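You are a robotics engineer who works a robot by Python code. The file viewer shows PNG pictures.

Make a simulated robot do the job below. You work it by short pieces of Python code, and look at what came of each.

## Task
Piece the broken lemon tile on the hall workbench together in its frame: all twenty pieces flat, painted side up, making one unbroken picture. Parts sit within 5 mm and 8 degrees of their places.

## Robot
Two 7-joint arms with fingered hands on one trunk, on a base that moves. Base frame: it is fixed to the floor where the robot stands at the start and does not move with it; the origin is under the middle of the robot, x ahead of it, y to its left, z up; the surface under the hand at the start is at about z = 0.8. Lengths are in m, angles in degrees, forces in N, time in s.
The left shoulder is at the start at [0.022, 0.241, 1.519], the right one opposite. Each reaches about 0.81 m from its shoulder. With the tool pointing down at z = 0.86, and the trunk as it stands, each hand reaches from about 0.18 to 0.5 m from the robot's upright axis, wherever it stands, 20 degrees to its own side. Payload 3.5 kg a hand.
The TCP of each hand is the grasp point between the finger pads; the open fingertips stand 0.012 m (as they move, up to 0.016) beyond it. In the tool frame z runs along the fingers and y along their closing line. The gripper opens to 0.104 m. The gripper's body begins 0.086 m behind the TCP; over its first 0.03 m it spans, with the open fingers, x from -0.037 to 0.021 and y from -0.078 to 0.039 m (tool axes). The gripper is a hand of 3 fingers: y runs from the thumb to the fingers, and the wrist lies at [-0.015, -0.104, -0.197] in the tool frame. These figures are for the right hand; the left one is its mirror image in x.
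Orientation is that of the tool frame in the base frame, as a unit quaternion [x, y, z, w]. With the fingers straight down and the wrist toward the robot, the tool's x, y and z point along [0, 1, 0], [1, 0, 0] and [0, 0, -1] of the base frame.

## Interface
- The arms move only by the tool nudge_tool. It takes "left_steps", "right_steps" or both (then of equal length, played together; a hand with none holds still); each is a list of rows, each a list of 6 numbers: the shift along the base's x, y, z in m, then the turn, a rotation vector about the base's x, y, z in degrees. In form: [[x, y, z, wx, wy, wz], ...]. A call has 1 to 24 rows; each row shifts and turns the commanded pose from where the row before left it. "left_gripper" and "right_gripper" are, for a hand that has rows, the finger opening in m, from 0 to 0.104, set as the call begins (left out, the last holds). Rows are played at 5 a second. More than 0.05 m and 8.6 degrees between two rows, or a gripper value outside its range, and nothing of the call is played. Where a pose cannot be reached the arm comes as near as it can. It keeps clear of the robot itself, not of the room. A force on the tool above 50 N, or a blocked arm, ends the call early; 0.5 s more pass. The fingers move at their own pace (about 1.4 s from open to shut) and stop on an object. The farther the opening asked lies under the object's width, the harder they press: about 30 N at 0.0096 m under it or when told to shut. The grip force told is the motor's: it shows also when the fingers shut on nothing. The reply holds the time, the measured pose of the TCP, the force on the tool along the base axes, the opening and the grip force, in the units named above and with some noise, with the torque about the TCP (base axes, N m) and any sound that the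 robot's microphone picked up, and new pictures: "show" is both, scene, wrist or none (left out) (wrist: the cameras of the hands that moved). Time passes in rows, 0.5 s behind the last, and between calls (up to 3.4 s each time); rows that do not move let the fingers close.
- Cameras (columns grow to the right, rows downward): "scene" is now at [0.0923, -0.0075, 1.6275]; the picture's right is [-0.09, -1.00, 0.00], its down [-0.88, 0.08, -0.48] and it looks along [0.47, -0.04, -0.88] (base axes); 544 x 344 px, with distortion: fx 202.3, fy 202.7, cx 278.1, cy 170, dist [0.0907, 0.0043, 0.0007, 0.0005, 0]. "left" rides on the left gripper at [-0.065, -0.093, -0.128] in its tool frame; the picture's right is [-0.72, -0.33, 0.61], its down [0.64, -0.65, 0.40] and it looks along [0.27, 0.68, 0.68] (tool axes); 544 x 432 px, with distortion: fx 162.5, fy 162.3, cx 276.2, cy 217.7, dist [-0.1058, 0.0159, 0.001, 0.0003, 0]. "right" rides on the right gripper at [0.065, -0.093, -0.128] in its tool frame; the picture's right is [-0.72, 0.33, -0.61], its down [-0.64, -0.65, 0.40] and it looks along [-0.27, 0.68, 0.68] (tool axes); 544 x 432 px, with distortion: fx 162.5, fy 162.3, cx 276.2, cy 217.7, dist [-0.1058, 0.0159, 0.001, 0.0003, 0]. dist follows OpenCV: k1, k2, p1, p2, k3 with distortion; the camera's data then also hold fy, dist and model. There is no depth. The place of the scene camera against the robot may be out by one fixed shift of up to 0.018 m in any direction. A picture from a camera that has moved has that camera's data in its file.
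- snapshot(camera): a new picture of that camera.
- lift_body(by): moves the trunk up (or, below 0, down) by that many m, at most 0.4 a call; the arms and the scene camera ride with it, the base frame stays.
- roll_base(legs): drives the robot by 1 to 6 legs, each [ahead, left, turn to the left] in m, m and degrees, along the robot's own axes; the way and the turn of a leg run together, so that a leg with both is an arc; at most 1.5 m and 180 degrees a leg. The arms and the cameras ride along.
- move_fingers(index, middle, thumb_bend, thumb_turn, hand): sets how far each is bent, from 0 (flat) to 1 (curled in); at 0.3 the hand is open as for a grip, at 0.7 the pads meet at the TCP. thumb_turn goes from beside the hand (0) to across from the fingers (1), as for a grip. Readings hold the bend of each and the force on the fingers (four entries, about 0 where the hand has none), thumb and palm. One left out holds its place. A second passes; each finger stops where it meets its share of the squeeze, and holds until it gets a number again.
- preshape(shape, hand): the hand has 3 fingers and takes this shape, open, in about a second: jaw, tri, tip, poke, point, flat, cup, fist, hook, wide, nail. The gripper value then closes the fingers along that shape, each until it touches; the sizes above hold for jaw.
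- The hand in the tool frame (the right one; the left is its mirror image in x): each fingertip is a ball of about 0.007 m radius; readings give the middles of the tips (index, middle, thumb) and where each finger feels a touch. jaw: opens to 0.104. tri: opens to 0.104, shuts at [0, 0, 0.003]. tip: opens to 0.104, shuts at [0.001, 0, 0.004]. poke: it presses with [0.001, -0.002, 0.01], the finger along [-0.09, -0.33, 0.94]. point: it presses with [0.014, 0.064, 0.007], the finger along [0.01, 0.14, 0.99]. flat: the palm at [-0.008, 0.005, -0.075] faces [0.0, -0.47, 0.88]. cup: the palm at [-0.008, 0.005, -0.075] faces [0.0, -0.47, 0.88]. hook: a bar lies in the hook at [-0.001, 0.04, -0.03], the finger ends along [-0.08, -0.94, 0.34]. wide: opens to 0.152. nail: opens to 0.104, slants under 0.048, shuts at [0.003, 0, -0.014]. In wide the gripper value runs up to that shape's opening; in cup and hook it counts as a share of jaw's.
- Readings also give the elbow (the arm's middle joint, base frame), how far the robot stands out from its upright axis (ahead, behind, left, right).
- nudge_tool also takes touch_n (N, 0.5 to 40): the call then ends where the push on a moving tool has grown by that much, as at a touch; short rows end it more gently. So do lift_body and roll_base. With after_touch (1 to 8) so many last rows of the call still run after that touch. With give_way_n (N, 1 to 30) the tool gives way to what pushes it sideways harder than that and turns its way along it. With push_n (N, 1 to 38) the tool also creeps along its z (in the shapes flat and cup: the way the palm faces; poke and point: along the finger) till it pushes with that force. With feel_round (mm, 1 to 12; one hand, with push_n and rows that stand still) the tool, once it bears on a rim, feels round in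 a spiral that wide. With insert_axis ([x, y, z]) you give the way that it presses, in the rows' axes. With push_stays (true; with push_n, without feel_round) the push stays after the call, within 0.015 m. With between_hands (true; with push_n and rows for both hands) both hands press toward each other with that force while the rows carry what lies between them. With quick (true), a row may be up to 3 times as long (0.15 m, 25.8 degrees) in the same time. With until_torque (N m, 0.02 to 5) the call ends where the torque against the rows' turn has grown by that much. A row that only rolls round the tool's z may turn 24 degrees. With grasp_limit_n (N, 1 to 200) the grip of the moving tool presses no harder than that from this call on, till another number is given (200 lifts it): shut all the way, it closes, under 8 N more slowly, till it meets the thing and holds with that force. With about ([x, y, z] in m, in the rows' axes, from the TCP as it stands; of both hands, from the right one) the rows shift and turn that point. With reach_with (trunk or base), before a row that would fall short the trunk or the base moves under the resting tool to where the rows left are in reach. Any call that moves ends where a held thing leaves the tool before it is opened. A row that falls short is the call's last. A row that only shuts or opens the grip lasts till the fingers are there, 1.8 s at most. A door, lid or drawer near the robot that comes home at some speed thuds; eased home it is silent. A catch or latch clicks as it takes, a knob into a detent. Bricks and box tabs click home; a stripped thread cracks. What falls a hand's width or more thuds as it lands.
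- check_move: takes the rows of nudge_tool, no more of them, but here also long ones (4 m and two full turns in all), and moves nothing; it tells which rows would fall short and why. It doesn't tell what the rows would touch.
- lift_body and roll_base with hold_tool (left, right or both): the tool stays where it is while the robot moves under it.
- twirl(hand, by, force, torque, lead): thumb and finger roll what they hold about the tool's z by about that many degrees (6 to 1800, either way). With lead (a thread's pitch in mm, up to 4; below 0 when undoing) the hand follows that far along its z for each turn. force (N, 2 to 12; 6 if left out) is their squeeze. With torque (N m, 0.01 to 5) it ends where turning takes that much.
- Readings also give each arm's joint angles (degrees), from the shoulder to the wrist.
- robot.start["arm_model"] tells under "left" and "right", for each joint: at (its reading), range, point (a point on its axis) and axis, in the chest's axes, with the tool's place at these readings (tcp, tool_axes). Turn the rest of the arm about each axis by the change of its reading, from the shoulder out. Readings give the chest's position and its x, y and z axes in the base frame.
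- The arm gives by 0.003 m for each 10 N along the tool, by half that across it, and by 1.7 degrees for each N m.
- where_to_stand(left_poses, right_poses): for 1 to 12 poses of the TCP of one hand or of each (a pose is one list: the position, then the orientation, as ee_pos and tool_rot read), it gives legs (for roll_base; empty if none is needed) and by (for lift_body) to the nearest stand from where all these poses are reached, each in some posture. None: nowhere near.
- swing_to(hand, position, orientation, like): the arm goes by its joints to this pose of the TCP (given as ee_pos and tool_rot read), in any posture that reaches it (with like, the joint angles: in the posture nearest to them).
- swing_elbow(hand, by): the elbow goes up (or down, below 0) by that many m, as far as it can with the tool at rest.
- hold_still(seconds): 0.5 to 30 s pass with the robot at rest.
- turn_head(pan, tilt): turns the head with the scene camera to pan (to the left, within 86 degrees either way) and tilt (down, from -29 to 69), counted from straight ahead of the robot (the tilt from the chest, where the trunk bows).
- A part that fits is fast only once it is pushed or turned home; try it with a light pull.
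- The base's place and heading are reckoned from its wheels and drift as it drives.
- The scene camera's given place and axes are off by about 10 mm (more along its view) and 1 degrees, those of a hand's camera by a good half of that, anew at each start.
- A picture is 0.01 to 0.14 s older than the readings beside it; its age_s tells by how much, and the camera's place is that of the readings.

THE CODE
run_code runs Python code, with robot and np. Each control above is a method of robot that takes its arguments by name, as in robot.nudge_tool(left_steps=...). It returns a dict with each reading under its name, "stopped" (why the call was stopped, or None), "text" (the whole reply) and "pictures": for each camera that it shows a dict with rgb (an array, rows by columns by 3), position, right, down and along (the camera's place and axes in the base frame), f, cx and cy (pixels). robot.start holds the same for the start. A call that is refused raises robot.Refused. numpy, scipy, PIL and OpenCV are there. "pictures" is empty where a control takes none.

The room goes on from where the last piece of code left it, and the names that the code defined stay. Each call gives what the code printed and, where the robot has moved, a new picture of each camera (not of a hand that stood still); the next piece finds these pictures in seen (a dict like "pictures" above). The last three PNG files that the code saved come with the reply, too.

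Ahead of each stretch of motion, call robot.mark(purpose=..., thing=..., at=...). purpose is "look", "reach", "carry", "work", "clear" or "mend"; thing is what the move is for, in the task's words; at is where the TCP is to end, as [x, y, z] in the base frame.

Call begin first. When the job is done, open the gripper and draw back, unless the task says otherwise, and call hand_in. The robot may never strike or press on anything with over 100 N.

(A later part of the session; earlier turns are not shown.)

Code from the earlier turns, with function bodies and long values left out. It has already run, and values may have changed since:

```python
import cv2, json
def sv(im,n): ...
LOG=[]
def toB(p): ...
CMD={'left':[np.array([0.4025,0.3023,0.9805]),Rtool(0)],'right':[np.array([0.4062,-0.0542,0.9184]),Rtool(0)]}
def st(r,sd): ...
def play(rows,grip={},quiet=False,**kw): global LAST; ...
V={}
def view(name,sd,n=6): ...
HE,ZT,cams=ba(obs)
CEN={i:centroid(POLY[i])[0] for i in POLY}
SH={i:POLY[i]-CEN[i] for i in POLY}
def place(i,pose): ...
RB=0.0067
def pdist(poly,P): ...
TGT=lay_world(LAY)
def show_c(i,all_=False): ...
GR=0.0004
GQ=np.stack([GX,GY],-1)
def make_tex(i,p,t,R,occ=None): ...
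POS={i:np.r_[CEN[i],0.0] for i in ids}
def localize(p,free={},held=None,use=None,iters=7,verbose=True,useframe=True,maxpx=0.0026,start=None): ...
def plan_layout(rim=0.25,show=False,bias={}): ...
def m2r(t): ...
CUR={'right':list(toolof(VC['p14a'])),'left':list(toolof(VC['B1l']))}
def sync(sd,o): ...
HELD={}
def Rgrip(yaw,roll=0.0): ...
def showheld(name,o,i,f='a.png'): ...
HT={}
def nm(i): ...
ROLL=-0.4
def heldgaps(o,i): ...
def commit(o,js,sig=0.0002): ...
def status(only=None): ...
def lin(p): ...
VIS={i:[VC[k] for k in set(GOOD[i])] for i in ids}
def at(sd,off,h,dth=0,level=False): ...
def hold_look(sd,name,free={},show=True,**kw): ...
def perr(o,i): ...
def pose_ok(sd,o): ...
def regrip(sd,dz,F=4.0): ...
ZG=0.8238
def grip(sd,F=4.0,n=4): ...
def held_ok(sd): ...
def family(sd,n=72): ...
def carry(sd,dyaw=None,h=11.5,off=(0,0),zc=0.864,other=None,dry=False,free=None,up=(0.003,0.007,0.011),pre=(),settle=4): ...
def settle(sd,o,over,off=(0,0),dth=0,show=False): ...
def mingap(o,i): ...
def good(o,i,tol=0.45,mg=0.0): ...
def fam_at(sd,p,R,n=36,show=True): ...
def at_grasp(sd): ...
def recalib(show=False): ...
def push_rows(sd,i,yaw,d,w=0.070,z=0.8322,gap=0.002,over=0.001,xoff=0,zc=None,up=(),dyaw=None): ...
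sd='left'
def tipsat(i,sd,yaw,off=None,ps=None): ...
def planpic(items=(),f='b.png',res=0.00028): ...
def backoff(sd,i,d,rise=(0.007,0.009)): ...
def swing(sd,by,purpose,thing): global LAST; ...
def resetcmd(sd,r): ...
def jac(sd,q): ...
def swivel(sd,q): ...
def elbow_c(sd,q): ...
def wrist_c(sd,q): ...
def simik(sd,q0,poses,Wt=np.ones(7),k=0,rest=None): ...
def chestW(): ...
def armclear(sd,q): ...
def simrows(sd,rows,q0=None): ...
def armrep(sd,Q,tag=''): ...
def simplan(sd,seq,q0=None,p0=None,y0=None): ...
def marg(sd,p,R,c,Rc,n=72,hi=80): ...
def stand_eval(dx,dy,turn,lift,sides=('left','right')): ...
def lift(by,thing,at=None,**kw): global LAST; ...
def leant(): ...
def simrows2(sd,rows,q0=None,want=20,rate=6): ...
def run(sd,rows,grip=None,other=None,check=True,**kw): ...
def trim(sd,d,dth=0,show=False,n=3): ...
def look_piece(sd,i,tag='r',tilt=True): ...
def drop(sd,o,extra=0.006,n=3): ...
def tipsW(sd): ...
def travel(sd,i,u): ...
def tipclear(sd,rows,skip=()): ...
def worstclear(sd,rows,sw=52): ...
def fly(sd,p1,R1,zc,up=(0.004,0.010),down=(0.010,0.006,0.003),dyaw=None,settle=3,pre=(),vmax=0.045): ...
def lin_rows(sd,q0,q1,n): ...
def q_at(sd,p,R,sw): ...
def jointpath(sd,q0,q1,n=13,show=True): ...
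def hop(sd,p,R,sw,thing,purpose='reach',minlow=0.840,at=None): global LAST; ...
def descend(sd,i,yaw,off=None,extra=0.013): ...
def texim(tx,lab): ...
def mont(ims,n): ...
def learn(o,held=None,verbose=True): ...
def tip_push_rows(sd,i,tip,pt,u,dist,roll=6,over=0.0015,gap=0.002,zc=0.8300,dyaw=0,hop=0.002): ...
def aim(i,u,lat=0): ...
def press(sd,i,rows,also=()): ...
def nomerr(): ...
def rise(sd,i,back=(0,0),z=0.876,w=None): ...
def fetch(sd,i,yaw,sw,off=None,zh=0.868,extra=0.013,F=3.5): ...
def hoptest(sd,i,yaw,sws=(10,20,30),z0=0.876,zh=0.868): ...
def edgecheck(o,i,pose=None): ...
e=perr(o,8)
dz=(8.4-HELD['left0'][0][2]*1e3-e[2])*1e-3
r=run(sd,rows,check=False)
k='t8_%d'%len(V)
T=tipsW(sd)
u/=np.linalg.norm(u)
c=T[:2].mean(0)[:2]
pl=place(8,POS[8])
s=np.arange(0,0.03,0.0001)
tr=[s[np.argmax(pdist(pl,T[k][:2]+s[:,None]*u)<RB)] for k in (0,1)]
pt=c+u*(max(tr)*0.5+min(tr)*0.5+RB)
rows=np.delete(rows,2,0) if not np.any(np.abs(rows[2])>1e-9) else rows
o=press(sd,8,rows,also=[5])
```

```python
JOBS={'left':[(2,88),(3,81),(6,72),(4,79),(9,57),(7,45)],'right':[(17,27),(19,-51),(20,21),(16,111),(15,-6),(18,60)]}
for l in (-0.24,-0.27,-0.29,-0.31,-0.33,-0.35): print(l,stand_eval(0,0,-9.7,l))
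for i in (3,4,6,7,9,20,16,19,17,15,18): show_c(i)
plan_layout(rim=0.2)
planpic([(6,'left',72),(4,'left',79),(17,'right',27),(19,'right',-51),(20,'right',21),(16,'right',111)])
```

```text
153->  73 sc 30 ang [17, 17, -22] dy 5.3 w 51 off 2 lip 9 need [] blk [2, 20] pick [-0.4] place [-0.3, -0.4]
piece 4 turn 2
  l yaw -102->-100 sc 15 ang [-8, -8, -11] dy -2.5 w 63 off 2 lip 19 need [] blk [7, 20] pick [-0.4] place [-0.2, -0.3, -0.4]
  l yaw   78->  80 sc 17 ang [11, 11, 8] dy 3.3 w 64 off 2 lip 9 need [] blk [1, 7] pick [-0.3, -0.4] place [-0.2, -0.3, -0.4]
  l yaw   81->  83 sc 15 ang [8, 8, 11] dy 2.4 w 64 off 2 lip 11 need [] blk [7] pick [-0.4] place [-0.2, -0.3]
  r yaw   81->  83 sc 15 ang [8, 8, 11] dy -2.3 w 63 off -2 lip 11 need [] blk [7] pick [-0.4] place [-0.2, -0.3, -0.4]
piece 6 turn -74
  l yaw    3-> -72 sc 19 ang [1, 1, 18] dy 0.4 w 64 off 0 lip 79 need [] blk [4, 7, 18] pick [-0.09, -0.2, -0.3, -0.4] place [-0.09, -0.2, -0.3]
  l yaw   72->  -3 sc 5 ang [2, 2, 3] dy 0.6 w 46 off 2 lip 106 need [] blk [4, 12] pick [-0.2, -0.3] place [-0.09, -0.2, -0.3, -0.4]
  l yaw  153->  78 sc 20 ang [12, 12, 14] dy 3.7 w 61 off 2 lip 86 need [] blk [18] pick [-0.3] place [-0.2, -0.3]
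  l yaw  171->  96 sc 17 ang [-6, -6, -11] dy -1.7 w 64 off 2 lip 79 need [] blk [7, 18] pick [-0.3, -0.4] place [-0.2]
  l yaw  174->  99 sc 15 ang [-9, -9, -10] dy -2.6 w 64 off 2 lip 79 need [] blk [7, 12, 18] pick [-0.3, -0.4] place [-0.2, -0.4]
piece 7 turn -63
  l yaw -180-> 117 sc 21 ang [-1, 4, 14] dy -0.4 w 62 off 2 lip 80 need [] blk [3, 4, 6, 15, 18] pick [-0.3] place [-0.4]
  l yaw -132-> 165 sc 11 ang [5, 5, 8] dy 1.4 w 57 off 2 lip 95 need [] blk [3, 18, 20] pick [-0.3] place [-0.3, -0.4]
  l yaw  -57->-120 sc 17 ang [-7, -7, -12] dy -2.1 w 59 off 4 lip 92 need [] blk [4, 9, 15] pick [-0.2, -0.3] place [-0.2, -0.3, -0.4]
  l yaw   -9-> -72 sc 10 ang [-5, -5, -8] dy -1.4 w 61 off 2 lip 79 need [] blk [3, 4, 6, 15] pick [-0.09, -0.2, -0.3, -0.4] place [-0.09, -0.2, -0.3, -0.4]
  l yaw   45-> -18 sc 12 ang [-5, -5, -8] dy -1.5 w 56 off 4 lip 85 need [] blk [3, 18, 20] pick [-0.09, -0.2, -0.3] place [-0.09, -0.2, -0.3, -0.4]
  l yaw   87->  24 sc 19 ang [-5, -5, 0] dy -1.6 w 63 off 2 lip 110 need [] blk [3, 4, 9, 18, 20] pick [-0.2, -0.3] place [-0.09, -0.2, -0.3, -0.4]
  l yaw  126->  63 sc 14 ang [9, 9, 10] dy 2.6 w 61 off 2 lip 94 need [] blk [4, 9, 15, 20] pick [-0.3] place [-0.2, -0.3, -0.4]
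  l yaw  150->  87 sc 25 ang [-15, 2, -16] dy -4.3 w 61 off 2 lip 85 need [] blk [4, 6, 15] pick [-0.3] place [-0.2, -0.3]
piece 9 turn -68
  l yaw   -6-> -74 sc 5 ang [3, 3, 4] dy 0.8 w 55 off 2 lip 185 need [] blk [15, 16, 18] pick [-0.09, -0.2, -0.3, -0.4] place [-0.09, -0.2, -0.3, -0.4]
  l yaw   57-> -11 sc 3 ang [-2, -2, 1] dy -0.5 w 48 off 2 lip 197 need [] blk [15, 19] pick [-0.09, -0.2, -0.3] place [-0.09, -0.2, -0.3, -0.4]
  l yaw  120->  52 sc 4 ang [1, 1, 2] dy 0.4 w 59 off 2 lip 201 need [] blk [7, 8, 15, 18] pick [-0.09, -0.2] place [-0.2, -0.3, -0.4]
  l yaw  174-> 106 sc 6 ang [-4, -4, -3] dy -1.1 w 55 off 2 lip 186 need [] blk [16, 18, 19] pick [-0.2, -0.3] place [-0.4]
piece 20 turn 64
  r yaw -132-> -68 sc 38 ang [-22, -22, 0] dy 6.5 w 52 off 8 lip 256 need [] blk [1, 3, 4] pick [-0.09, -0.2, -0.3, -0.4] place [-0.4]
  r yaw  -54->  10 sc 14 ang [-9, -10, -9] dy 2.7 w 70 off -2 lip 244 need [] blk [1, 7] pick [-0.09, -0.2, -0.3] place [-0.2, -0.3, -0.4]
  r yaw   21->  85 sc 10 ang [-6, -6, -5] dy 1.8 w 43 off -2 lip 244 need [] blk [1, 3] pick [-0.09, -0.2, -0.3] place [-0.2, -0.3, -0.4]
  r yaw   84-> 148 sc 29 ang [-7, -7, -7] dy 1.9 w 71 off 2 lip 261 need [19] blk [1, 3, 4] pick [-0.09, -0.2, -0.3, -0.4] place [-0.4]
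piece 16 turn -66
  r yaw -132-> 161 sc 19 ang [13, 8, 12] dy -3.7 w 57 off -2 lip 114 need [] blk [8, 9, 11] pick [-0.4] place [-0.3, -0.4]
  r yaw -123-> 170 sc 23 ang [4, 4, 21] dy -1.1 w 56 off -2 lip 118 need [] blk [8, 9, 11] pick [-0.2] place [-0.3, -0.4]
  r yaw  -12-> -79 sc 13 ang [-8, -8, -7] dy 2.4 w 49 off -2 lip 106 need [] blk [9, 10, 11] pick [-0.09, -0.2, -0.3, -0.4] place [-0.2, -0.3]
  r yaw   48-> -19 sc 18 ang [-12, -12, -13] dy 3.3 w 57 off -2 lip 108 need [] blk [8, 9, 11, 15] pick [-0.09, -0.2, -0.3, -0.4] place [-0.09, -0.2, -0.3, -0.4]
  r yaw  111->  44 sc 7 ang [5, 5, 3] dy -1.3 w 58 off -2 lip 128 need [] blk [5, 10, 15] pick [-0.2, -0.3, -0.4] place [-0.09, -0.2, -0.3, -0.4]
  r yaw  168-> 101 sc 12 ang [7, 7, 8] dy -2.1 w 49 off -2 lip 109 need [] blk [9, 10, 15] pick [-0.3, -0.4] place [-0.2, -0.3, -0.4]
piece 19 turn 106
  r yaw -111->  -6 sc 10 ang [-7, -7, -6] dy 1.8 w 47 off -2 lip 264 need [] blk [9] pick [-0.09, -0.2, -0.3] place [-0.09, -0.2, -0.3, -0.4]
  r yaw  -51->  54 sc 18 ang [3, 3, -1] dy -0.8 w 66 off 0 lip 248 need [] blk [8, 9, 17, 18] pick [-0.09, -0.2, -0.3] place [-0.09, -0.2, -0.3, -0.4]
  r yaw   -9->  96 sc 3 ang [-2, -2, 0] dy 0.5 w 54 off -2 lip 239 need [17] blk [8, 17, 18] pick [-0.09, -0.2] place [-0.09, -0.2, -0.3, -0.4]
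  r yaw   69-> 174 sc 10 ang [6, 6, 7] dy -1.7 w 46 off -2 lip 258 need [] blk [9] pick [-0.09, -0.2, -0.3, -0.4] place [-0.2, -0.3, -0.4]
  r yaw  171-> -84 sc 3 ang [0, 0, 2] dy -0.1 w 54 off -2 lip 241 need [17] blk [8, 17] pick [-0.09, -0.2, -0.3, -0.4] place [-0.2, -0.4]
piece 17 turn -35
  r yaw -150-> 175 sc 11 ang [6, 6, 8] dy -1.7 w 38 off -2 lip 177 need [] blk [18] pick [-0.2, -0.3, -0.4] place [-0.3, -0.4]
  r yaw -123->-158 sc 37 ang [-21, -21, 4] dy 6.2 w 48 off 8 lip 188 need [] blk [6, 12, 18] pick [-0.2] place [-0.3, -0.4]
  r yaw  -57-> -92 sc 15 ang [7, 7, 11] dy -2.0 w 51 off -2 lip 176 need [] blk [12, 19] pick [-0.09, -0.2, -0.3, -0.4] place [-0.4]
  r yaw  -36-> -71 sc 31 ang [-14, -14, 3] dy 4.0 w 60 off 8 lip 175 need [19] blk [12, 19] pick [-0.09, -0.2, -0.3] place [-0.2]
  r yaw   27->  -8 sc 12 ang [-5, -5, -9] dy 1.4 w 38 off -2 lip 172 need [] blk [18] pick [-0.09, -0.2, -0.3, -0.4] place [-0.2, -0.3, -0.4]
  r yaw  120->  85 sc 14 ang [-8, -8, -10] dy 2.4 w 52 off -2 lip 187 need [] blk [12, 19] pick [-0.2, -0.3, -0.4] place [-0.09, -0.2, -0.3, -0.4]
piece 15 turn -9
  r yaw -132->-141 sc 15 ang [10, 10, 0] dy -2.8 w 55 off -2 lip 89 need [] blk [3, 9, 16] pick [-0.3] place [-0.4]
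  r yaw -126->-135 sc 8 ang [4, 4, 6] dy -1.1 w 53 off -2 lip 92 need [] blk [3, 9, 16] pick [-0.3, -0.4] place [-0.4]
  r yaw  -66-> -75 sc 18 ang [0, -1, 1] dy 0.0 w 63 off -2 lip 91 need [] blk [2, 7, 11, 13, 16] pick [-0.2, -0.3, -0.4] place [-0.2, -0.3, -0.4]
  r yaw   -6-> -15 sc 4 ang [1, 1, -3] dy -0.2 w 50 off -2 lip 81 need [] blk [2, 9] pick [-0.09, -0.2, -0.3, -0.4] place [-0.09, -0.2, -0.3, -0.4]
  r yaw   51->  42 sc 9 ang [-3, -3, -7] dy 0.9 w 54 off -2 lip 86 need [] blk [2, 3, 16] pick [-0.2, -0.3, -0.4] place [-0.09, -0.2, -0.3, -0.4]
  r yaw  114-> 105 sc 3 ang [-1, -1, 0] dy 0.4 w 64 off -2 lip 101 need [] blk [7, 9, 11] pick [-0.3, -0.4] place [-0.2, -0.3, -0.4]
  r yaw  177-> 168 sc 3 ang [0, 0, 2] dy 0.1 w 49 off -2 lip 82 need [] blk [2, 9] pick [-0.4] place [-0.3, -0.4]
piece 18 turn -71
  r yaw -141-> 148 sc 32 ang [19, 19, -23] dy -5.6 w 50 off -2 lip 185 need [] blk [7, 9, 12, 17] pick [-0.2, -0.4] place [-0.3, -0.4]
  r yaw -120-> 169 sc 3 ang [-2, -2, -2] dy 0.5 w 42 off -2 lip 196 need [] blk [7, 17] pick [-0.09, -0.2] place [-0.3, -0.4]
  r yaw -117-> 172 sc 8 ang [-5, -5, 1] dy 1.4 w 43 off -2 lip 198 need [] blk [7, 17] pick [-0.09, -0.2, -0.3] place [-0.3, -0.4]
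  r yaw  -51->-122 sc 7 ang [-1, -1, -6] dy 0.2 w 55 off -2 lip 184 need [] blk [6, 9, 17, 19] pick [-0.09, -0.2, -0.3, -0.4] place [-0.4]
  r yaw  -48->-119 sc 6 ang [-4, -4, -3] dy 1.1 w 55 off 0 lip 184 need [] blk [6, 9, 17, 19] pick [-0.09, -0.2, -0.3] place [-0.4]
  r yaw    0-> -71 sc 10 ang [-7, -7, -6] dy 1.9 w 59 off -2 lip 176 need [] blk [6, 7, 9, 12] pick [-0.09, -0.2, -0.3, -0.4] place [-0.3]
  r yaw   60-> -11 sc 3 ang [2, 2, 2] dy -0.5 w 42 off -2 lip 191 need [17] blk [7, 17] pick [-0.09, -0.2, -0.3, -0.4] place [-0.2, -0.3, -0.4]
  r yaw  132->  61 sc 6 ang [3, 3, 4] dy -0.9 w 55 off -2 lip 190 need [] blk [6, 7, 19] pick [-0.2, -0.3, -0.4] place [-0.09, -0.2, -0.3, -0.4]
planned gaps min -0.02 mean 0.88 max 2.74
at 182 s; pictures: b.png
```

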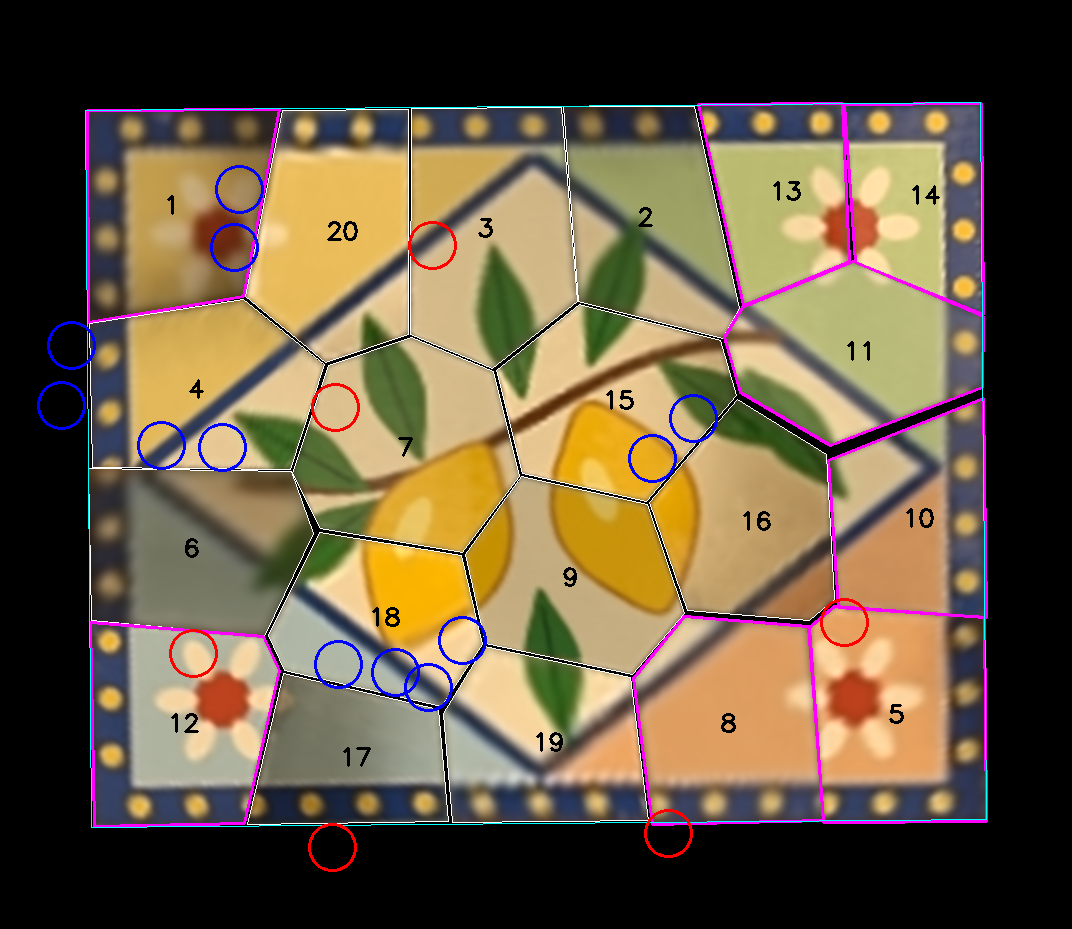

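```python
for l in (-0.24,-0.27,-0.29,-0.31,-0.33,-0.35): print(l,stand_eval(0,0,-9.7,l))
JOBS2=JOBS;JOBS={'left':[(4,79),(3,-6)],'right':[(19,-111),(20,-54),(16,48),(15,51),(18,132)]}
for l in (-0.24,-0.30): print(l,stand_eval(0,0,-9.7,l))
JOBS={'left':[],'right':[(19,-9),(16,-12)]}
for l in (-0.24,-0.30): print(l,stand_eval(0,0,-9.7,l))
JOBS=JOBS2
hoptest(sd,6,72,sws=(0,10,20,30))
fam_at('left',np.r_[POS[6][:2],ZG],Rgrip(72,ROLL));print()
fam_at('left',np.r_[TGT[6][:2],0.842],Rgrip(-2,ROLL));print(np.round(place(6,POS[6]),3))
```

```text
-0.24 {2: (22, -99), 3: (25, 37), 6: (27, 25), 4: (-4, 9), 9: (26, 35), 7: (31, 34), 17: (45, 19), 19: (28, 42), 20: (25, -99), 16: (-4, 48), 15: (47, 25), 18: (43, 18)}
-0.27 {2: (21, -7), 3: (23, 36), 6: (24, 19), 4: (12, 6), 9: (19, 29), 7: (28, 28), 17: (38, 17), 19: (22, 36), 20: (19, 3), 16: (12, 42), 15: (54, 26), 18: (45, 19)}
-0.29 {2: (18, 4), 3: (18, 33), 6: (22, 15), 4: (19, 3), 9: (15, 26), 7: (24, 25), 17: (34, 16), 19: (18, 33), 20: (15, 11), 16: (19, 39), 15: (51, 26), 18: (43, 18)}
-0.31 {2: (17, 5), 3: (13, 30), 6: (21, 12), 4: (15, -99), 9: (12, 22), 7: (22, 21), 17: (30, 15), 19: (14, 29), 20: (11, 18), 16: (25, 35), 15: (46, 26), 18: (42, 17)}
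-0.33 {2: (15, -99), 3: (10, 29), 6: (17, 8), 4: (10, -99), 9: (8, 19), 7: (20, 18), 17: (27, 14), 19: (10, 26), 20: (7, 20), 16: (31, 32), 15: (43, 23), 18: (40, 16)}
-0.35 {2: (14, -99), 3: (8, 24), 6: (16, 5), 4: (5, -99), 9: (4, 16), 7: (16, 15), 17: (23, 11), 19: (7, 23), 20: (3, 22), 16: (35, 29), 15: (39, 21), 18: (39, 15)}
-0.24 {4: (-4, 9), 3: (36, 39), 19: (5, 27), 20: (21, 14), 16: (46, 31), 15: (18, 38), 18: (2, 33)}
-0.3 {4: (19, 2), 3: (34, 35), 19: (-99, 23), 20: (15, 18), 16: (50, 25), 15: (36, 41), 18: (25, 35)}
-0.24 {19: (24, 39), 16: (50, 12)}
-0.3 {19: (11, 42), 16: (39, 7)}
  arm: wall 122 mm, bench 99 mm, joint margin 17 (j6), |j6|min 94, end elbow [0.173 0.246 0.984] sw 0
   sw 0 [ 15.   4.  16. 101. -32. -94.  58.] low 0.856 high 0.877 xmax 0.506
  arm: wall 107 mm, bench 97 mm, joint margin 17 (j6), |j6|min 98, end elbow [0.17  0.281 0.988] sw 10
   sw 10 [ 13.  12.  10. 101. -26. -98.  65.] low 0.847 high 0.876 xmax 0.494
  arm: wall 79 mm, bench 95 mm, joint margin 14 (j6), |j6|min 98, end elbow [0.171 0.316 0.996] sw 20
   sw 20 [  12.   19.    3.  101.  -18. -101.   72.] low 0.833 high 0.876 xmax 0.487
  arm: wall 51 mm, bench 95 mm, joint margin 12 (j6), |j6|min 98, end elbow [0.175 0.349 1.01 ] sw 30
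   sw 30 [  12.   27.   -3.  101.  -11. -103.   80.] low 0.820 high 0.876 xmax 0.485
   [ 13   4  16  95 -32 -87  62] [0.163 0.245 0.981]
   [ 11  11   9  95 -26 -91  69] [0.161 0.278 0.985]
   [ 11  18   2  95 -19 -93  76] [0.162 0.311 0.992]
   [ 11  25  -5  95 -12 -95  83] [0.166 0.342 1.005]
   [ 12  32 -12  95  -5 -97  91] [0.174 0.37  1.021]
   [ 14  39 -21  95   3 -97  98] [0.185 0.395 1.041]
   [ 19  45 -31  95  10 -96 106] [0.199 0.416 1.063]
   [ 25  51 -42  95  17 -94 113] [0.215 0.431 1.088]
   [ 34  55 -57  95  24 -91 121] [0.233 0.442 1.115]
   [ 45  58 -73  95  30 -88 127] [0.252 0.446 1.142]
   [ 59  59 -92  95  36 -84 134] [0.272 0.445 1.169]
   [  72   58 -110   95   42  -79  140] [0.292 0.438 1.196]
   [ 28 -20  47  95 -53 -66  40] [0.204 0.124 1.015]
   [ 23 -15  39  95 -49 -72  45] [0.189 0.15  1.   ]
   [ 19  -9  31  95 -44 -77  50] [0.178 0.18  0.989]
   [ 15  -3  23  95 -38 -82  56] [0.169 0.211 0.983]

   [ -5   2 -18 119 -17 -75  24] [0.064 0.233 0.972]
   [ -2   9 -23 119 -14 -78  33] [0.085 0.268 0.974]
   [  2  17 -30 119 -11 -80  42] [0.11  0.3   0.981]
   [  7  24 -37 119  -8 -81  51] [0.138 0.327 0.992]
   [ 13  30 -46 119  -5 -82  60] [0.168 0.35  1.009]
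   [ 20  35 -55 119  -2 -83  69] [0.199 0.367 1.029]
   [ 29  39 -66 119   2 -83  78] [0.23  0.378 1.053]
   [ 40  42 -79 119   5 -82  87] [0.261 0.382 1.079]
   [ 51  43 -92 119   8 -81  96] [0.291 0.379 1.108]
   [  62   41 -105  119   11  -80  104] [0.317 0.37  1.137]
   [  72   38 -117  119   14  -78  113] [0.341 0.355 1.167]
   [  81   34 -128  119   17  -75  122] [0.361 0.334 1.196]
   [ -9 -15  -7 119 -21 -70   7] [0.036 0.157 0.984]
   [ -7  -6 -12 119 -19 -73  15] [0.048 0.195 0.976]
[[0.517 0.386]
 [0.518 0.368]
 [0.497 0.344]
 [0.452 0.362]
 [0.463 0.403]]
at 182 s; pictures: none, as the robot has not moved
```

```python
o=rise(sd,8,(0.003,0),z=0.878,w=0.059)
o=fetch(sd,6,72,8,off=0.0005,zh=0.876)
```

```text
left t 183.4 stop None pos [ 0.3627 -0.0609  0.8781] err mm [ 0.2 -1.6 -0.2] rot err [0.02 0.03 0.13] yaw -2.5 
   F [0.5, -0.2, 0.7] w 0.0601 g 0.1 q [15.3, 0.0, -51.5, 110.2, -20.3, -98.4, 53.1] elb [0.157 0.193 0.985] 
   tips [[-0.0061, 0.0374, 0.004], [0.011, 0.0369, 0.0034], [0.0001, -0.0374, 0.0029]] ff [0.0, 0.0, 0.0, 0.0, 0.0, 0.0] chest [ 0.0266 -0.0049  1.2763]
cam shift [-0.74 -1.59 -0.26] [-0.09 -0.08  0.09] sig [0.2  0.17 0.17] step 0.001 frame ([0, 21, 4, 3], np.float64(0.16))
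  5[0.0,0.0,-0.0d r0.16 f0.9] 8[0.0,-0.0,-0.2d r0.16 f0.8] 10[0.0,0.0,-0.1d r0.17 f0.8] 11[0.0,-0.0,0.2d r0.06 f0.8] 12[0.0,-0.0,-0.1d r0.16 f0.7] 13[0.0,-0.0,-0.0d r0.08 f0.7] 14[0.0,-0.0,-0.0d r0.13 f0.7] 15[-0.0,0.0,-0.0d r0.14 f0.8] 16[0.0,0.0,-0.0d r0.07 f0.8] 17[0.0,0.0,0.0d r0.19 f0.8] 18[-0.0,-0.0,-0.0d r0.12 f0.8] 19[0.0,-0.0,-0.0d r0.16 f0.8] 20[-0.0,0.0,0.0d r0.06 f0.9]
gaps {(5, 8): [0.0, 0.0], (8, 'N'): [0.0, -0.4]}
  arm: wall 113 mm, bench 99 mm, joint margin 16 (j6), |j6|min 98, end elbow [0.172 0.273 0.987] sw 8
lowest tip 0.8552
left t 185.6 stop None pos [0.4849 0.3731 0.8751] err mm [-0.5  0.6 -0.5] rot err [-0.04 -0.16 -0.15] yaw 72.2 
   F [-0.1, 0.7, 0.2] w 0.0601 g 0.0 q [13.2, 12.8, 9.2, 102.5, -24.5, -99.6, 64.9] elb [0.17  0.283 0.989] 
   tips [[-0.0061, 0.0374, 0.004], [0.011, 0.0369, 0.0034], [0.0001, -0.0374, 0.0029]] ff [0.0, 0.1, 0.0, 0.1, 0.0, 0.1] chest [ 0.0265 -0.0049  1.2764]
cam shift [-1.83 -0.59 -0.03] [-0.04  0.02  0.09] sig [0.32 0.39 0.23] step 0.001 frame None
  2[0.0,-0.0,0.1d r0.17 f0.9] 6[-0.2,0.1,-0.2d r0.16 f0.6] 7[-0.0,-0.0,0.0d r0.08 f0.9] 9[0.0,0.0,0.1d r0.15 f0.8]
clear mm {6: (5.1, 2), 'wall': (34.2, 0)} rows 8
  arm: wall 103 mm, bench 92 mm, joint margin 18 (j6), |j6|min 91, end elbow [0.162 0.282 0.986] sw 11
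  arm: wall 114 mm, bench 90 mm, joint margin 19 (j6), |j6|min 89, end elbow [0.163 0.269 0.984] sw 7
left t 187.4 stop None pos [0.4878 0.3735 0.8246] err mm [0.4 0.1 0.5] rot err [-0.34 -0.15 -0.04] yaw 72.3 
   F [0.8, -0.1, 1.8] w 0.0579 g 0.1 q [11.5, 12.6, 7.8, 93.9, -24.1, -91.1, 70.7] elb [0.165 0.284 0.988] 
   tips [[-0.0058, 0.0353, 0.003], [0.0115, 0.0362, 0.0045], [0.0001, -0.0374, 0.0029]] ff [0.0, 0.0, 0.1, 0.1, 1.8, 0.0] chest [ 0.0264 -0.0049  1.2765]
cam shift [-1.25 -1.23  0.17] [-0.01  0.01  0.18] sig [0.23 0.29 0.2 ] step 0.001 frame None
  2[0.0,0.0,0.1d r0.19 f0.9] 6[-0.0,0.0,-0.1d r0.20 f0.6] 7[-0.0,-0.0,0.0d r0.10 f0.9] 9[0.0,0.0,0.0d r0.14 f0.8]
sharper templates [7]
tool error mm [ 0.27 -0.64  0.26] [-0.23 -0.12  0.01] [None, None, [-0.0036, -0.041, 0.0113]]
POSE NOT OK
at 187 s; pictures: scene, left
```

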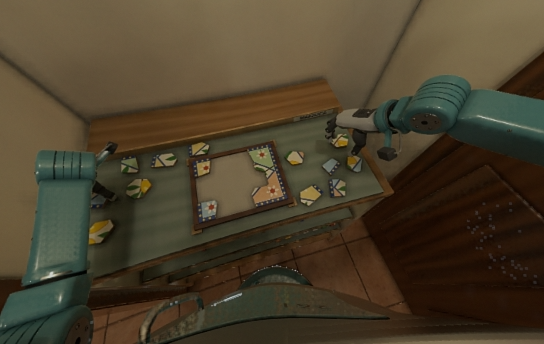

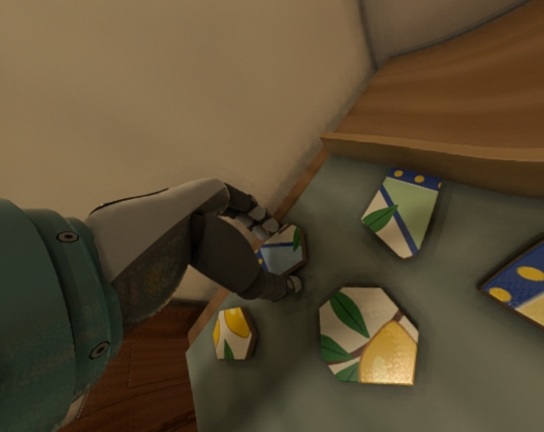

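```python
o=grip(sd,F=3.5);print(held_ok(sd));edgecheck(o,6)
print(len(VIS[6]))
cand=[make_tex(6,q,np.r_[CEN[6],ZT],np.eye(3),q.get('occ')) for q in VIS[6]]
def texo(t,i,lab):
    im=cv2.resize(np.clip(t['I']*1.5,0,255).astype(np.uint8),None,fx=1.5,fy=1.5,interpolation=cv2.INTER_CUBIC);P=(GQ[0,0]-SH[i])/GR*1.5+0.25
    cv2.polylines(im,[np.round(P[:,::-1]*16).astype(np.int32)],True,(0,255,255),1,cv2.LINE_AA,4);cv2.putText(im,lab,(4,20),0,0.6,(0,255,255),2);return im
sv(mont([texo(t,6,'%d %.2f'%(k,np.sqrt(np.trace(t['C']))*1e3)) for k,t in enumerate(cand+[HT[6]])],4),'b.png')
```

```text
left t 188.8 stop None pos [0.4876 0.373  0.8246] err mm [ 0.2 -0.4  0.5] rot err [-0.34 -0.15 -0.04] yaw 72.3 
   F [0.2, -0.1, 1.6] w 0.0442 g 3.2 q [11.5, 12.6, 7.8, 94.0, -24.1, -91.1, 70.7] elb [0.165 0.284 0.988] 
   tips [[-0.0063, 0.0229, 0.0037], [0.0112, 0.0312, 0.0035], [-0.0003, -0.0329, 0.0032]] ff [3.0, 0.0, 0.0, 0.0, 3.8, 0.0] chest [ 0.0263 -0.005   1.2765]
[[-0.0063, 0.0188, 0.0058], None, [-0.0019, -0.0294, 0.0059]]
cam shift [-1.38 -1.78 -0.44] [ 0.03 -0.    0.1 ] sig [0.22 0.25 0.16] step 0.001 frame None
  2[0.0,0.0,0.1d r0.19 f0.9] 6[-1.6,-3.9,-1.8d r0.19 f0.5] 7[-0.0,-0.0,-0.0d r0.04 f0.9] 9[0.0,0.0,0.0d r0.14 f0.8]
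in hand [ 1.23 -2.97  2.58] tool [0.4849 0.3715 0.8241]
GRIP NOT OK [3.0, 0.0, 0.0, 0.0, 3.8, 0.0] [[-0.0063, 0.0188, 0.0058], None, [-0.0019, -0.0294, 0.0059]]
False
edges out of outline, mm ['7:0.19(4)', '18:-0.13(12) turn 2.7', '4:0.02(3)']
9
at 189 s; pictures: scene, left, a.png, b.png
```

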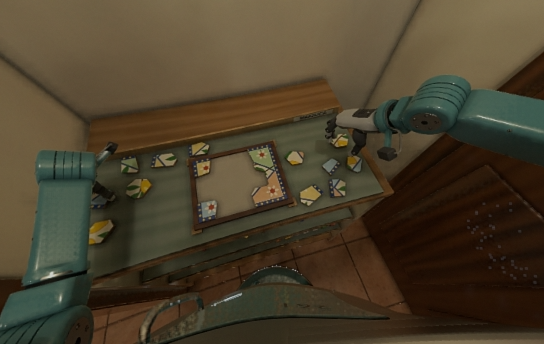

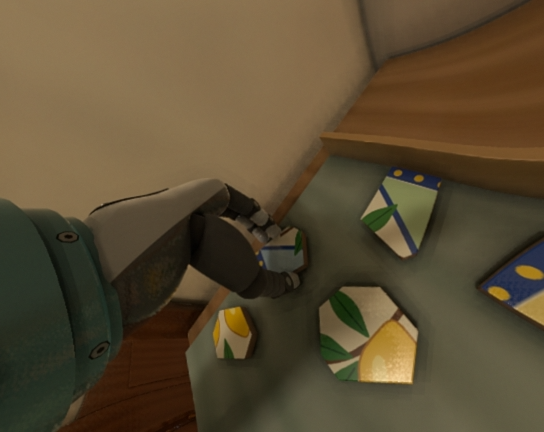

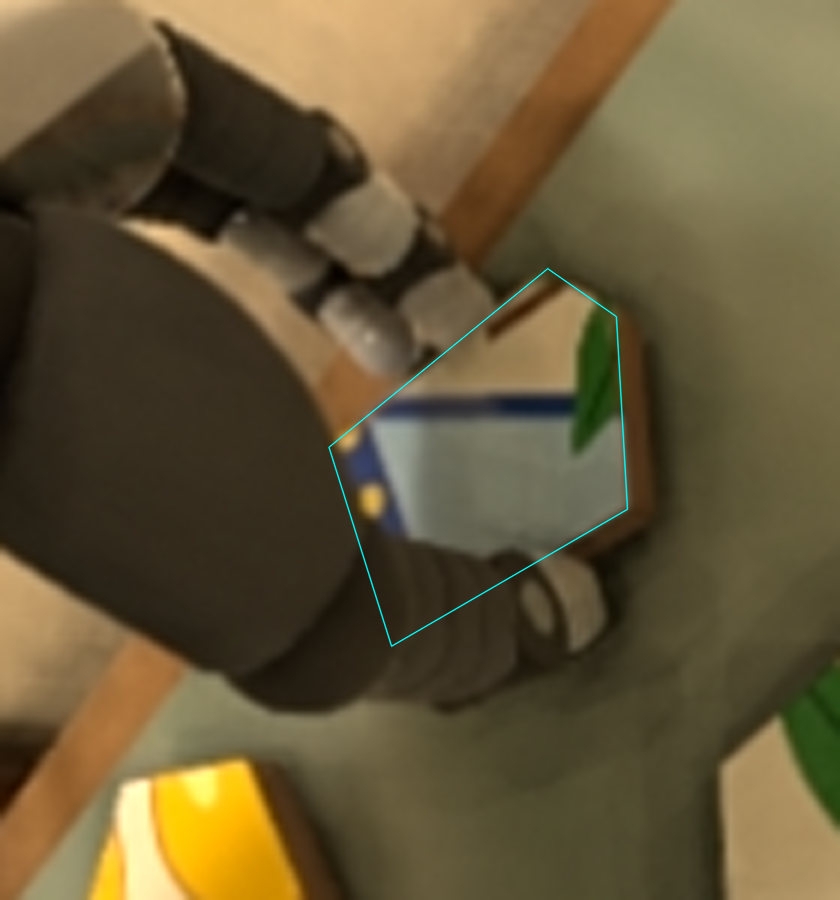

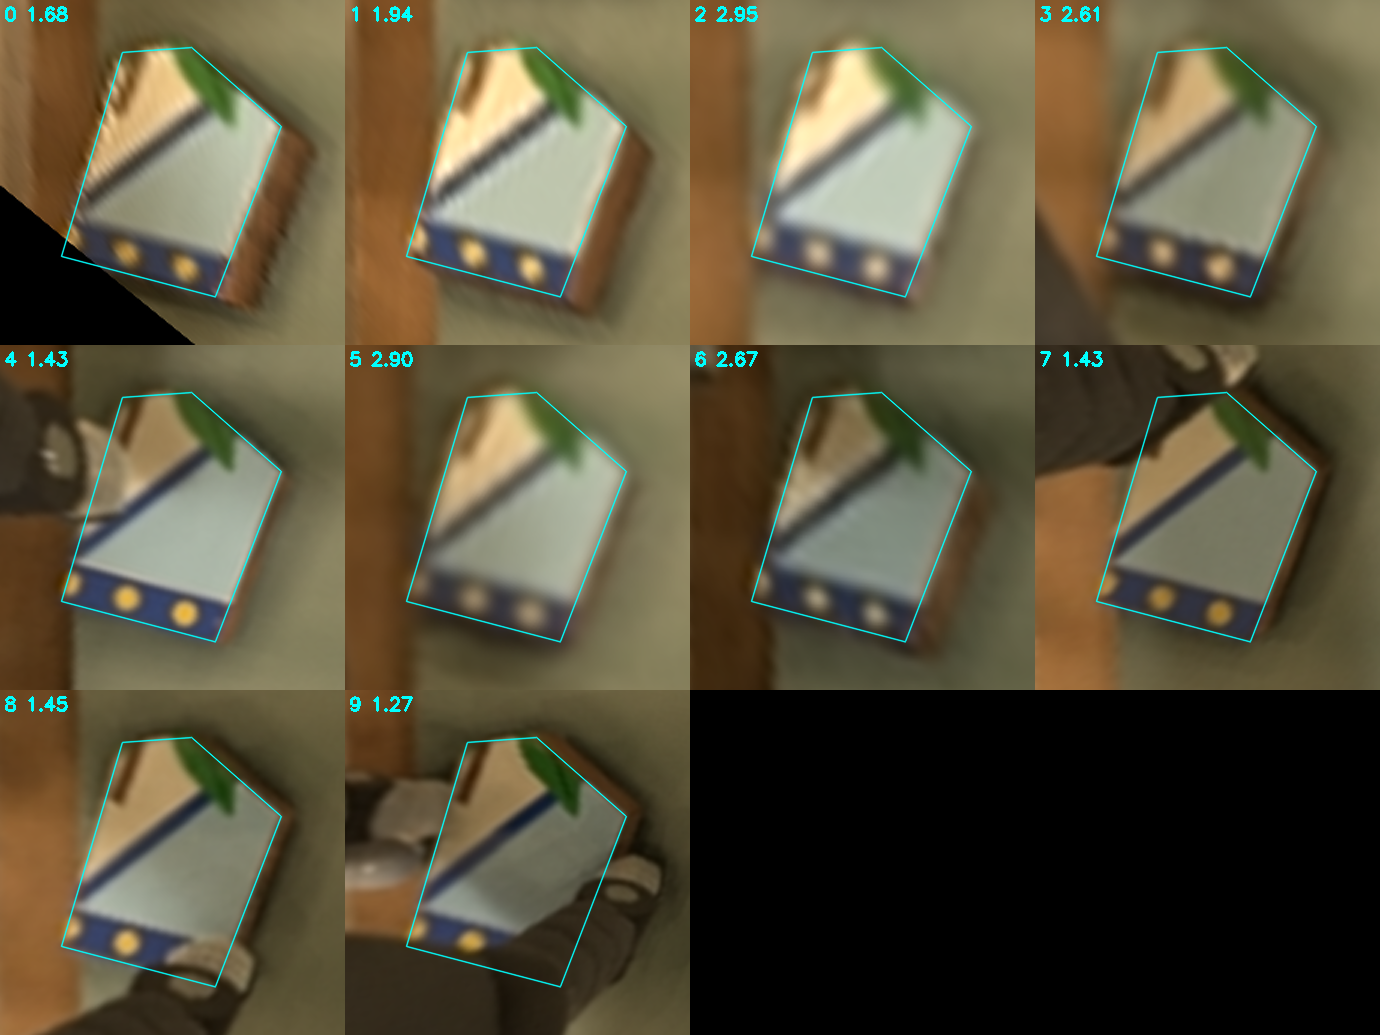

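```python
robot.mark(purpose='mend',thing=nm(6),at=toB(m2r(CUR[sd][0]+[0,0,0.001])).tolist())
r=play({sd:[[0,0,0.001,0,0,0]]+[[0]*6]*3},{sd:0.0},grasp_limit_n=4.5);print(r.get('left_touch'),r['left_bend'])
k='h6_%d'%len(V);p=view(k,sd);o=localize(p,held=[6,*HELD['left0'],[0.002,0.002,0.001,0.03,0.03,0.06]]);sync(sd,o);showheld(k,o,6);print(held_ok(sd),o['heldW'][0],o['held'][1])
```

```text
left t 189.7 stop None pos [0.4875 0.3731 0.8237] err mm [ 0.1 -0.4 -1.4] rot err [-0.2  -0.07 -0.04] yaw 72.3 
   F [0.0, -0.3, -0.1] w 0.0421 g 4.1 q [11.7, 12.5, 7.7, 93.9, -24.3, -91.2, 70.7] elb [0.162 0.284 0.989] 
   tips [[-0.0074, 0.0237, 0.0041], [0.0118, 0.0305, 0.0043], [0.001, -0.0315, 0.0027]] ff [4.0, 0.0, 0.1, 0.0, 4.1, 0.0] chest [ 0.0266 -0.0048  1.2765]
[[-0.0062, 0.017, 0.0047], None, [0.0006, -0.0263, 0.0027]] [0.57, 0.53, 0.52, 1.0]
cam shift [-0.93 -1.37 -0.28] [-0.03 -0.05  0.01] sig [0.22 0.26 0.16] step 0.000 frame None
  2[0.0,0.0,0.1d r0.19 f0.9] 7[-0.0,-0.0,0.0d r0.04 f0.9] 9[0.0,0.0,0.0d r0.14 f0.8]
  held moved (world axes) [ 0.04  1.17 -1.03] [ 0.01 -1.23 -1.55] rel 0.10 frac 0.54 sig [0.14 0.52 0.66 0.55 0.31 0.2 ]
GRIP NOT OK [4.0, 0.0, 0.1, 0.0, 4.1, 0.0] [[-0.0062, 0.017, 0.0047], None, [0.0006, -0.0263, 0.0027]]
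False [0.4837 0.3701 0.8211] [ 0.0015 -0.0018  0.0036]
at 190 s; pictures: scene, a.png
```

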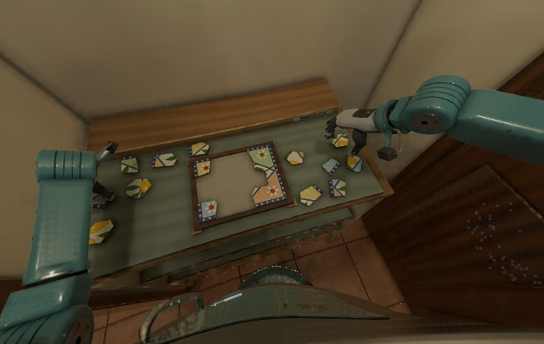

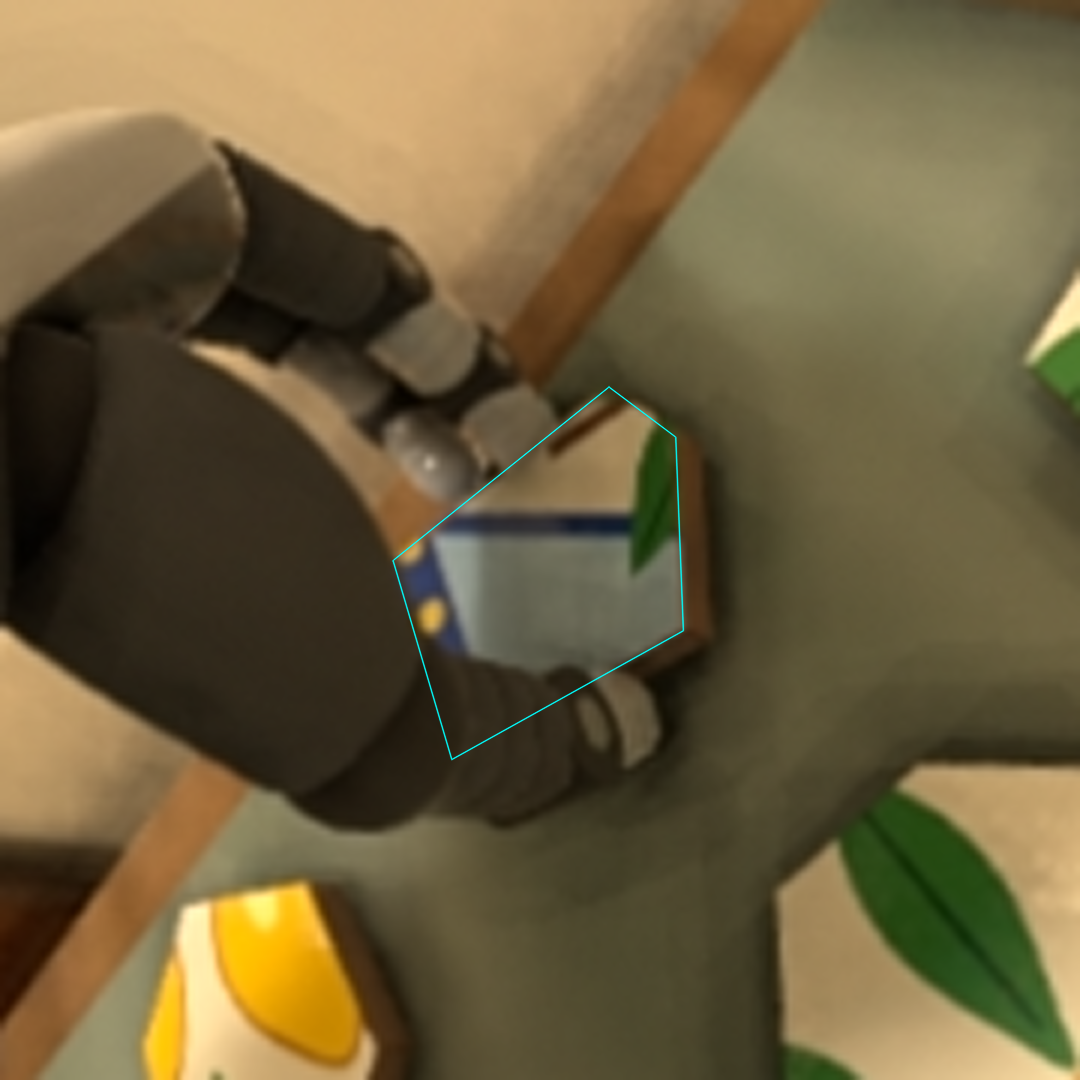

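```python
r=play({sd:[[0,0,0.0025,0,0,0],[0]*6]})
r=robot.move_fingers(middle=0.585,hand='left');LAST=r;LOG.append((r['time'],{s:(CMD[s][0].copy(),CMD[s][1].copy()) for s in CMD},{k:v for k,v in r.items() if k!='pictures'}));st(r,sd);print(r.get('left_touch'),r['left_bend'])
k='h6_%d'%len(V);p=view(k,sd);o=localize(p,held=[6,*HELD['left0'],[0.002,0.002,0.0005,0.03,0.03,0.06]]);sync(sd,o);showheld(k,o,6);print(held_ok(sd),o['heldW'][0],o['held'][1]);edgecheck(o,6)
```

```text
left t 190.2 stop None pos [0.4873 0.3721 0.8268] err mm [-0.1 -1.4 -0.8] rot err [-0.23 -0.18 -0.04] yaw 72.3 
   F [0.8, 0.8, -1.4] w 0.0423 g 4.4 q [11.6, 12.6, 7.8, 94.7, -24.2, -91.8, 70.4] elb [0.164 0.285 0.989] 
   tips [[-0.0074, 0.0237, 0.0041], [0.0118, 0.0305, 0.0043], [0.001, -0.0315, 0.0027]] ff [4.0, 0.0, 0.0, 0.1, 4.0, 0.1] chest [ 0.0265 -0.0048  1.2765]
left t 191.1 stop None pos [0.4873 0.3723 0.8266] err mm [-0.1 -1.2 -1. ] rot err [-0.2  -0.07 -0.04] yaw 72.3 
   F [0.2, 0.5, -0.8] w 0.0407 g 4.4 q [11.6, 12.6, 7.8, 94.7, -24.2, -91.8, 70.4] elb [0.164 0.285 0.989] 
   tips [[-0.0067, 0.023, 0.0045], [0.0111, 0.0246, 0.0062], [0.0, -0.0318, 0.0036]] ff [3.9, 0.1, 0.0, 0.0, 4.2, 0.0] chest [ 0.0266 -0.0048  1.2765]
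[[-0.0055, 0.0177, 0.0032], None, [-0.0012, -0.0263, 0.0033]] [0.57, 0.56, 0.53, 1.0]
cam shift [-1.26 -1.39 -0.22] [-0.02 -0.02  0.06] sig [0.22 0.27 0.16] step 0.000 frame None
  2[0.0,0.0,0.1d r0.19 f0.9] 7[-0.0,-0.0,-0.0d r0.04 f0.9] 9[0.0,0.0,0.0d r0.13 f0.8]
  held moved (world axes) [ 0.38  0.22 -0.17] [-1.41 -1.81  0.42] rel 0.10 frac 0.49 sig [0.12 0.38 0.44 0.45 0.34 0.29]
GRIP NOT OK [3.9, 0.1, 0.0, 0.0, 4.2, 0.0] [[-0.0055, 0.0177, 0.0032], None, [-0.0012, -0.0263, 0.0033]]
False [0.4831 0.3694 0.825 ] [ 0.0009 -0.0026  0.0028]
edges out of outline, mm ['7:0.19(4)', '18:-0.07(13) turn 1.7']
at 191 s; pictures: scene, left, a.png
```

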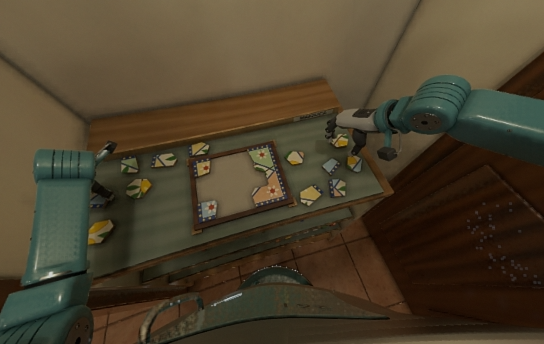

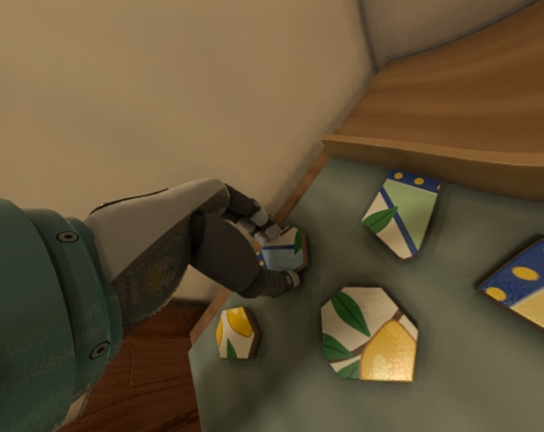

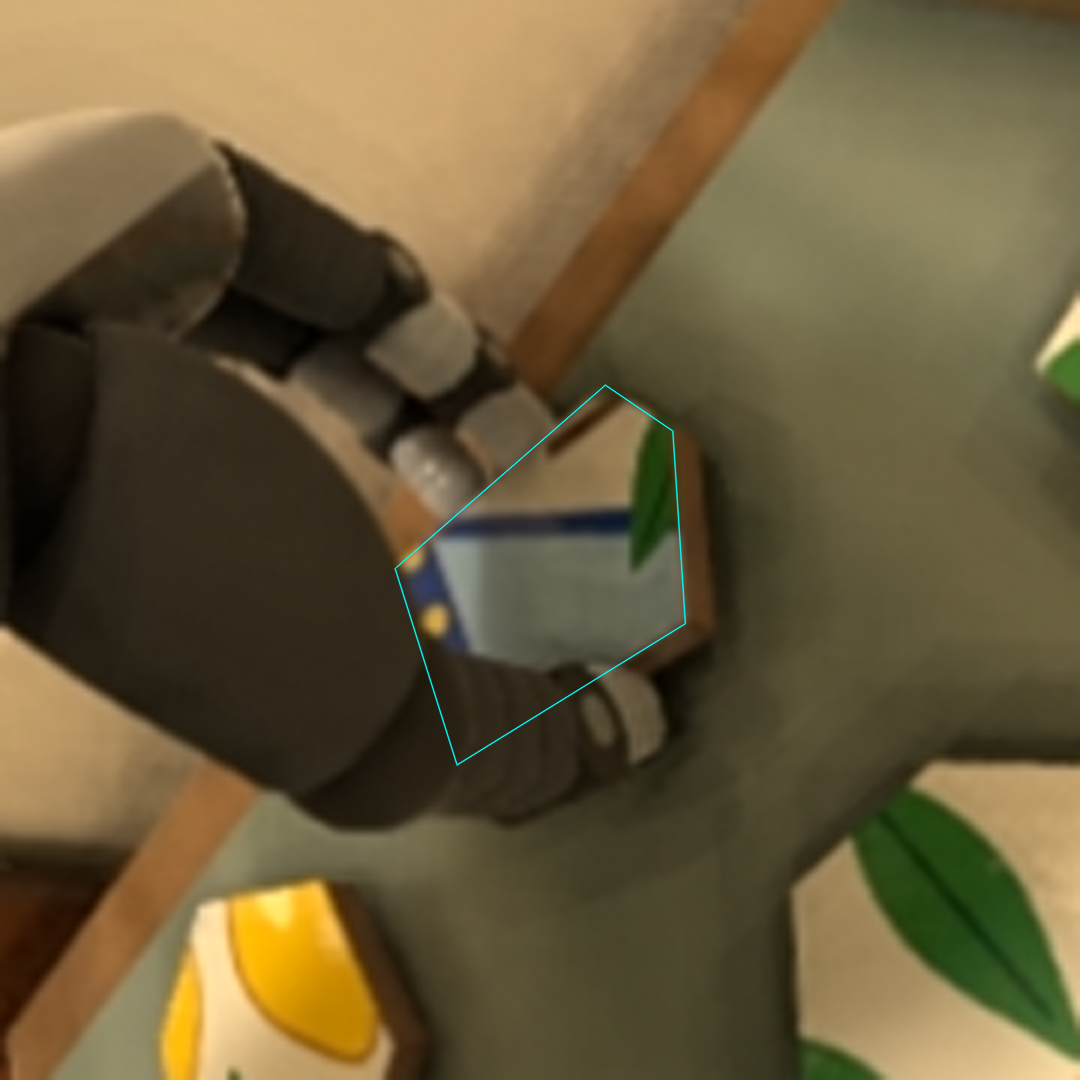

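```python
r=robot.move_fingers(middle=0.615,hand='left');LAST=r;LOG.append((r['time'],{s:(CMD[s][0].copy(),CMD[s][1].copy()) for s in CMD},{k:v for k,v in r.items() if k!='pictures'}));st(r,sd);print(r.get('left_touch'),r['left_bend'])
k='h6_%d'%len(V);p=view(k,sd);o=localize(p,held=[6,*HELD['left0'],[0.002,0.002,0.0005,0.04,0.04,0.06]]);sync(sd,o);showheld(k,o,6);print(held_ok(sd),o['heldW'][0],o['held'][1]);edgecheck(o,6)
```

```text
left t 192.0 stop None pos [0.4873 0.3723 0.8265] err mm [-0.1 -1.2 -1.1] rot err [-0.2  -0.07 -0.04] yaw 72.3 
   F [-1.0, 0.2, -0.9] w 0.0409 g 4.4 q [11.6, 12.6, 7.8, 94.7, -24.2, -91.8, 70.4] elb [0.164 0.285 0.989] 
   tips [[-0.0067, 0.023, 0.0045], [0.0122, 0.0228, 0.0054], [-0.0002, -0.0317, 0.0028]] ff [2.5, 1.8, 0.0, 0.0, 4.4, 0.0] chest [ 0.0266 -0.0048  1.2765]
[[-0.0057, 0.0188, 0.004], [0.0123, 0.0182, 0.0051], [-0.0014, -0.0255, 0.0025]] [0.57, 0.57, 0.54, 1.0]
cam shift [-1.26 -1.42 -0.22] [-0.02 -0.03  0.06] sig [0.22 0.27 0.16] step 0.000 frame None
  2[0.0,0.0,0.1d r0.19 f0.9] 7[-0.0,-0.0,0.0d r0.04 f0.9] 9[0.0,0.0,0.0d r0.13 f0.8]
  held moved (world axes) [ 0.28 -0.17 -0.2 ] [-1.15 -2.94  1.94] rel 0.11 frac 0.48 sig [0.12 0.39 0.45 0.48 0.38 0.31]
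True [0.4831 0.369  0.8249] [ 0.0009 -0.003   0.0028]
edges out of outline, mm ['7:0.17(4)', '18:-0.12(13) turn 0.8', '12:-0.34(3)']
at 192 s; pictures: scene, a.png
```

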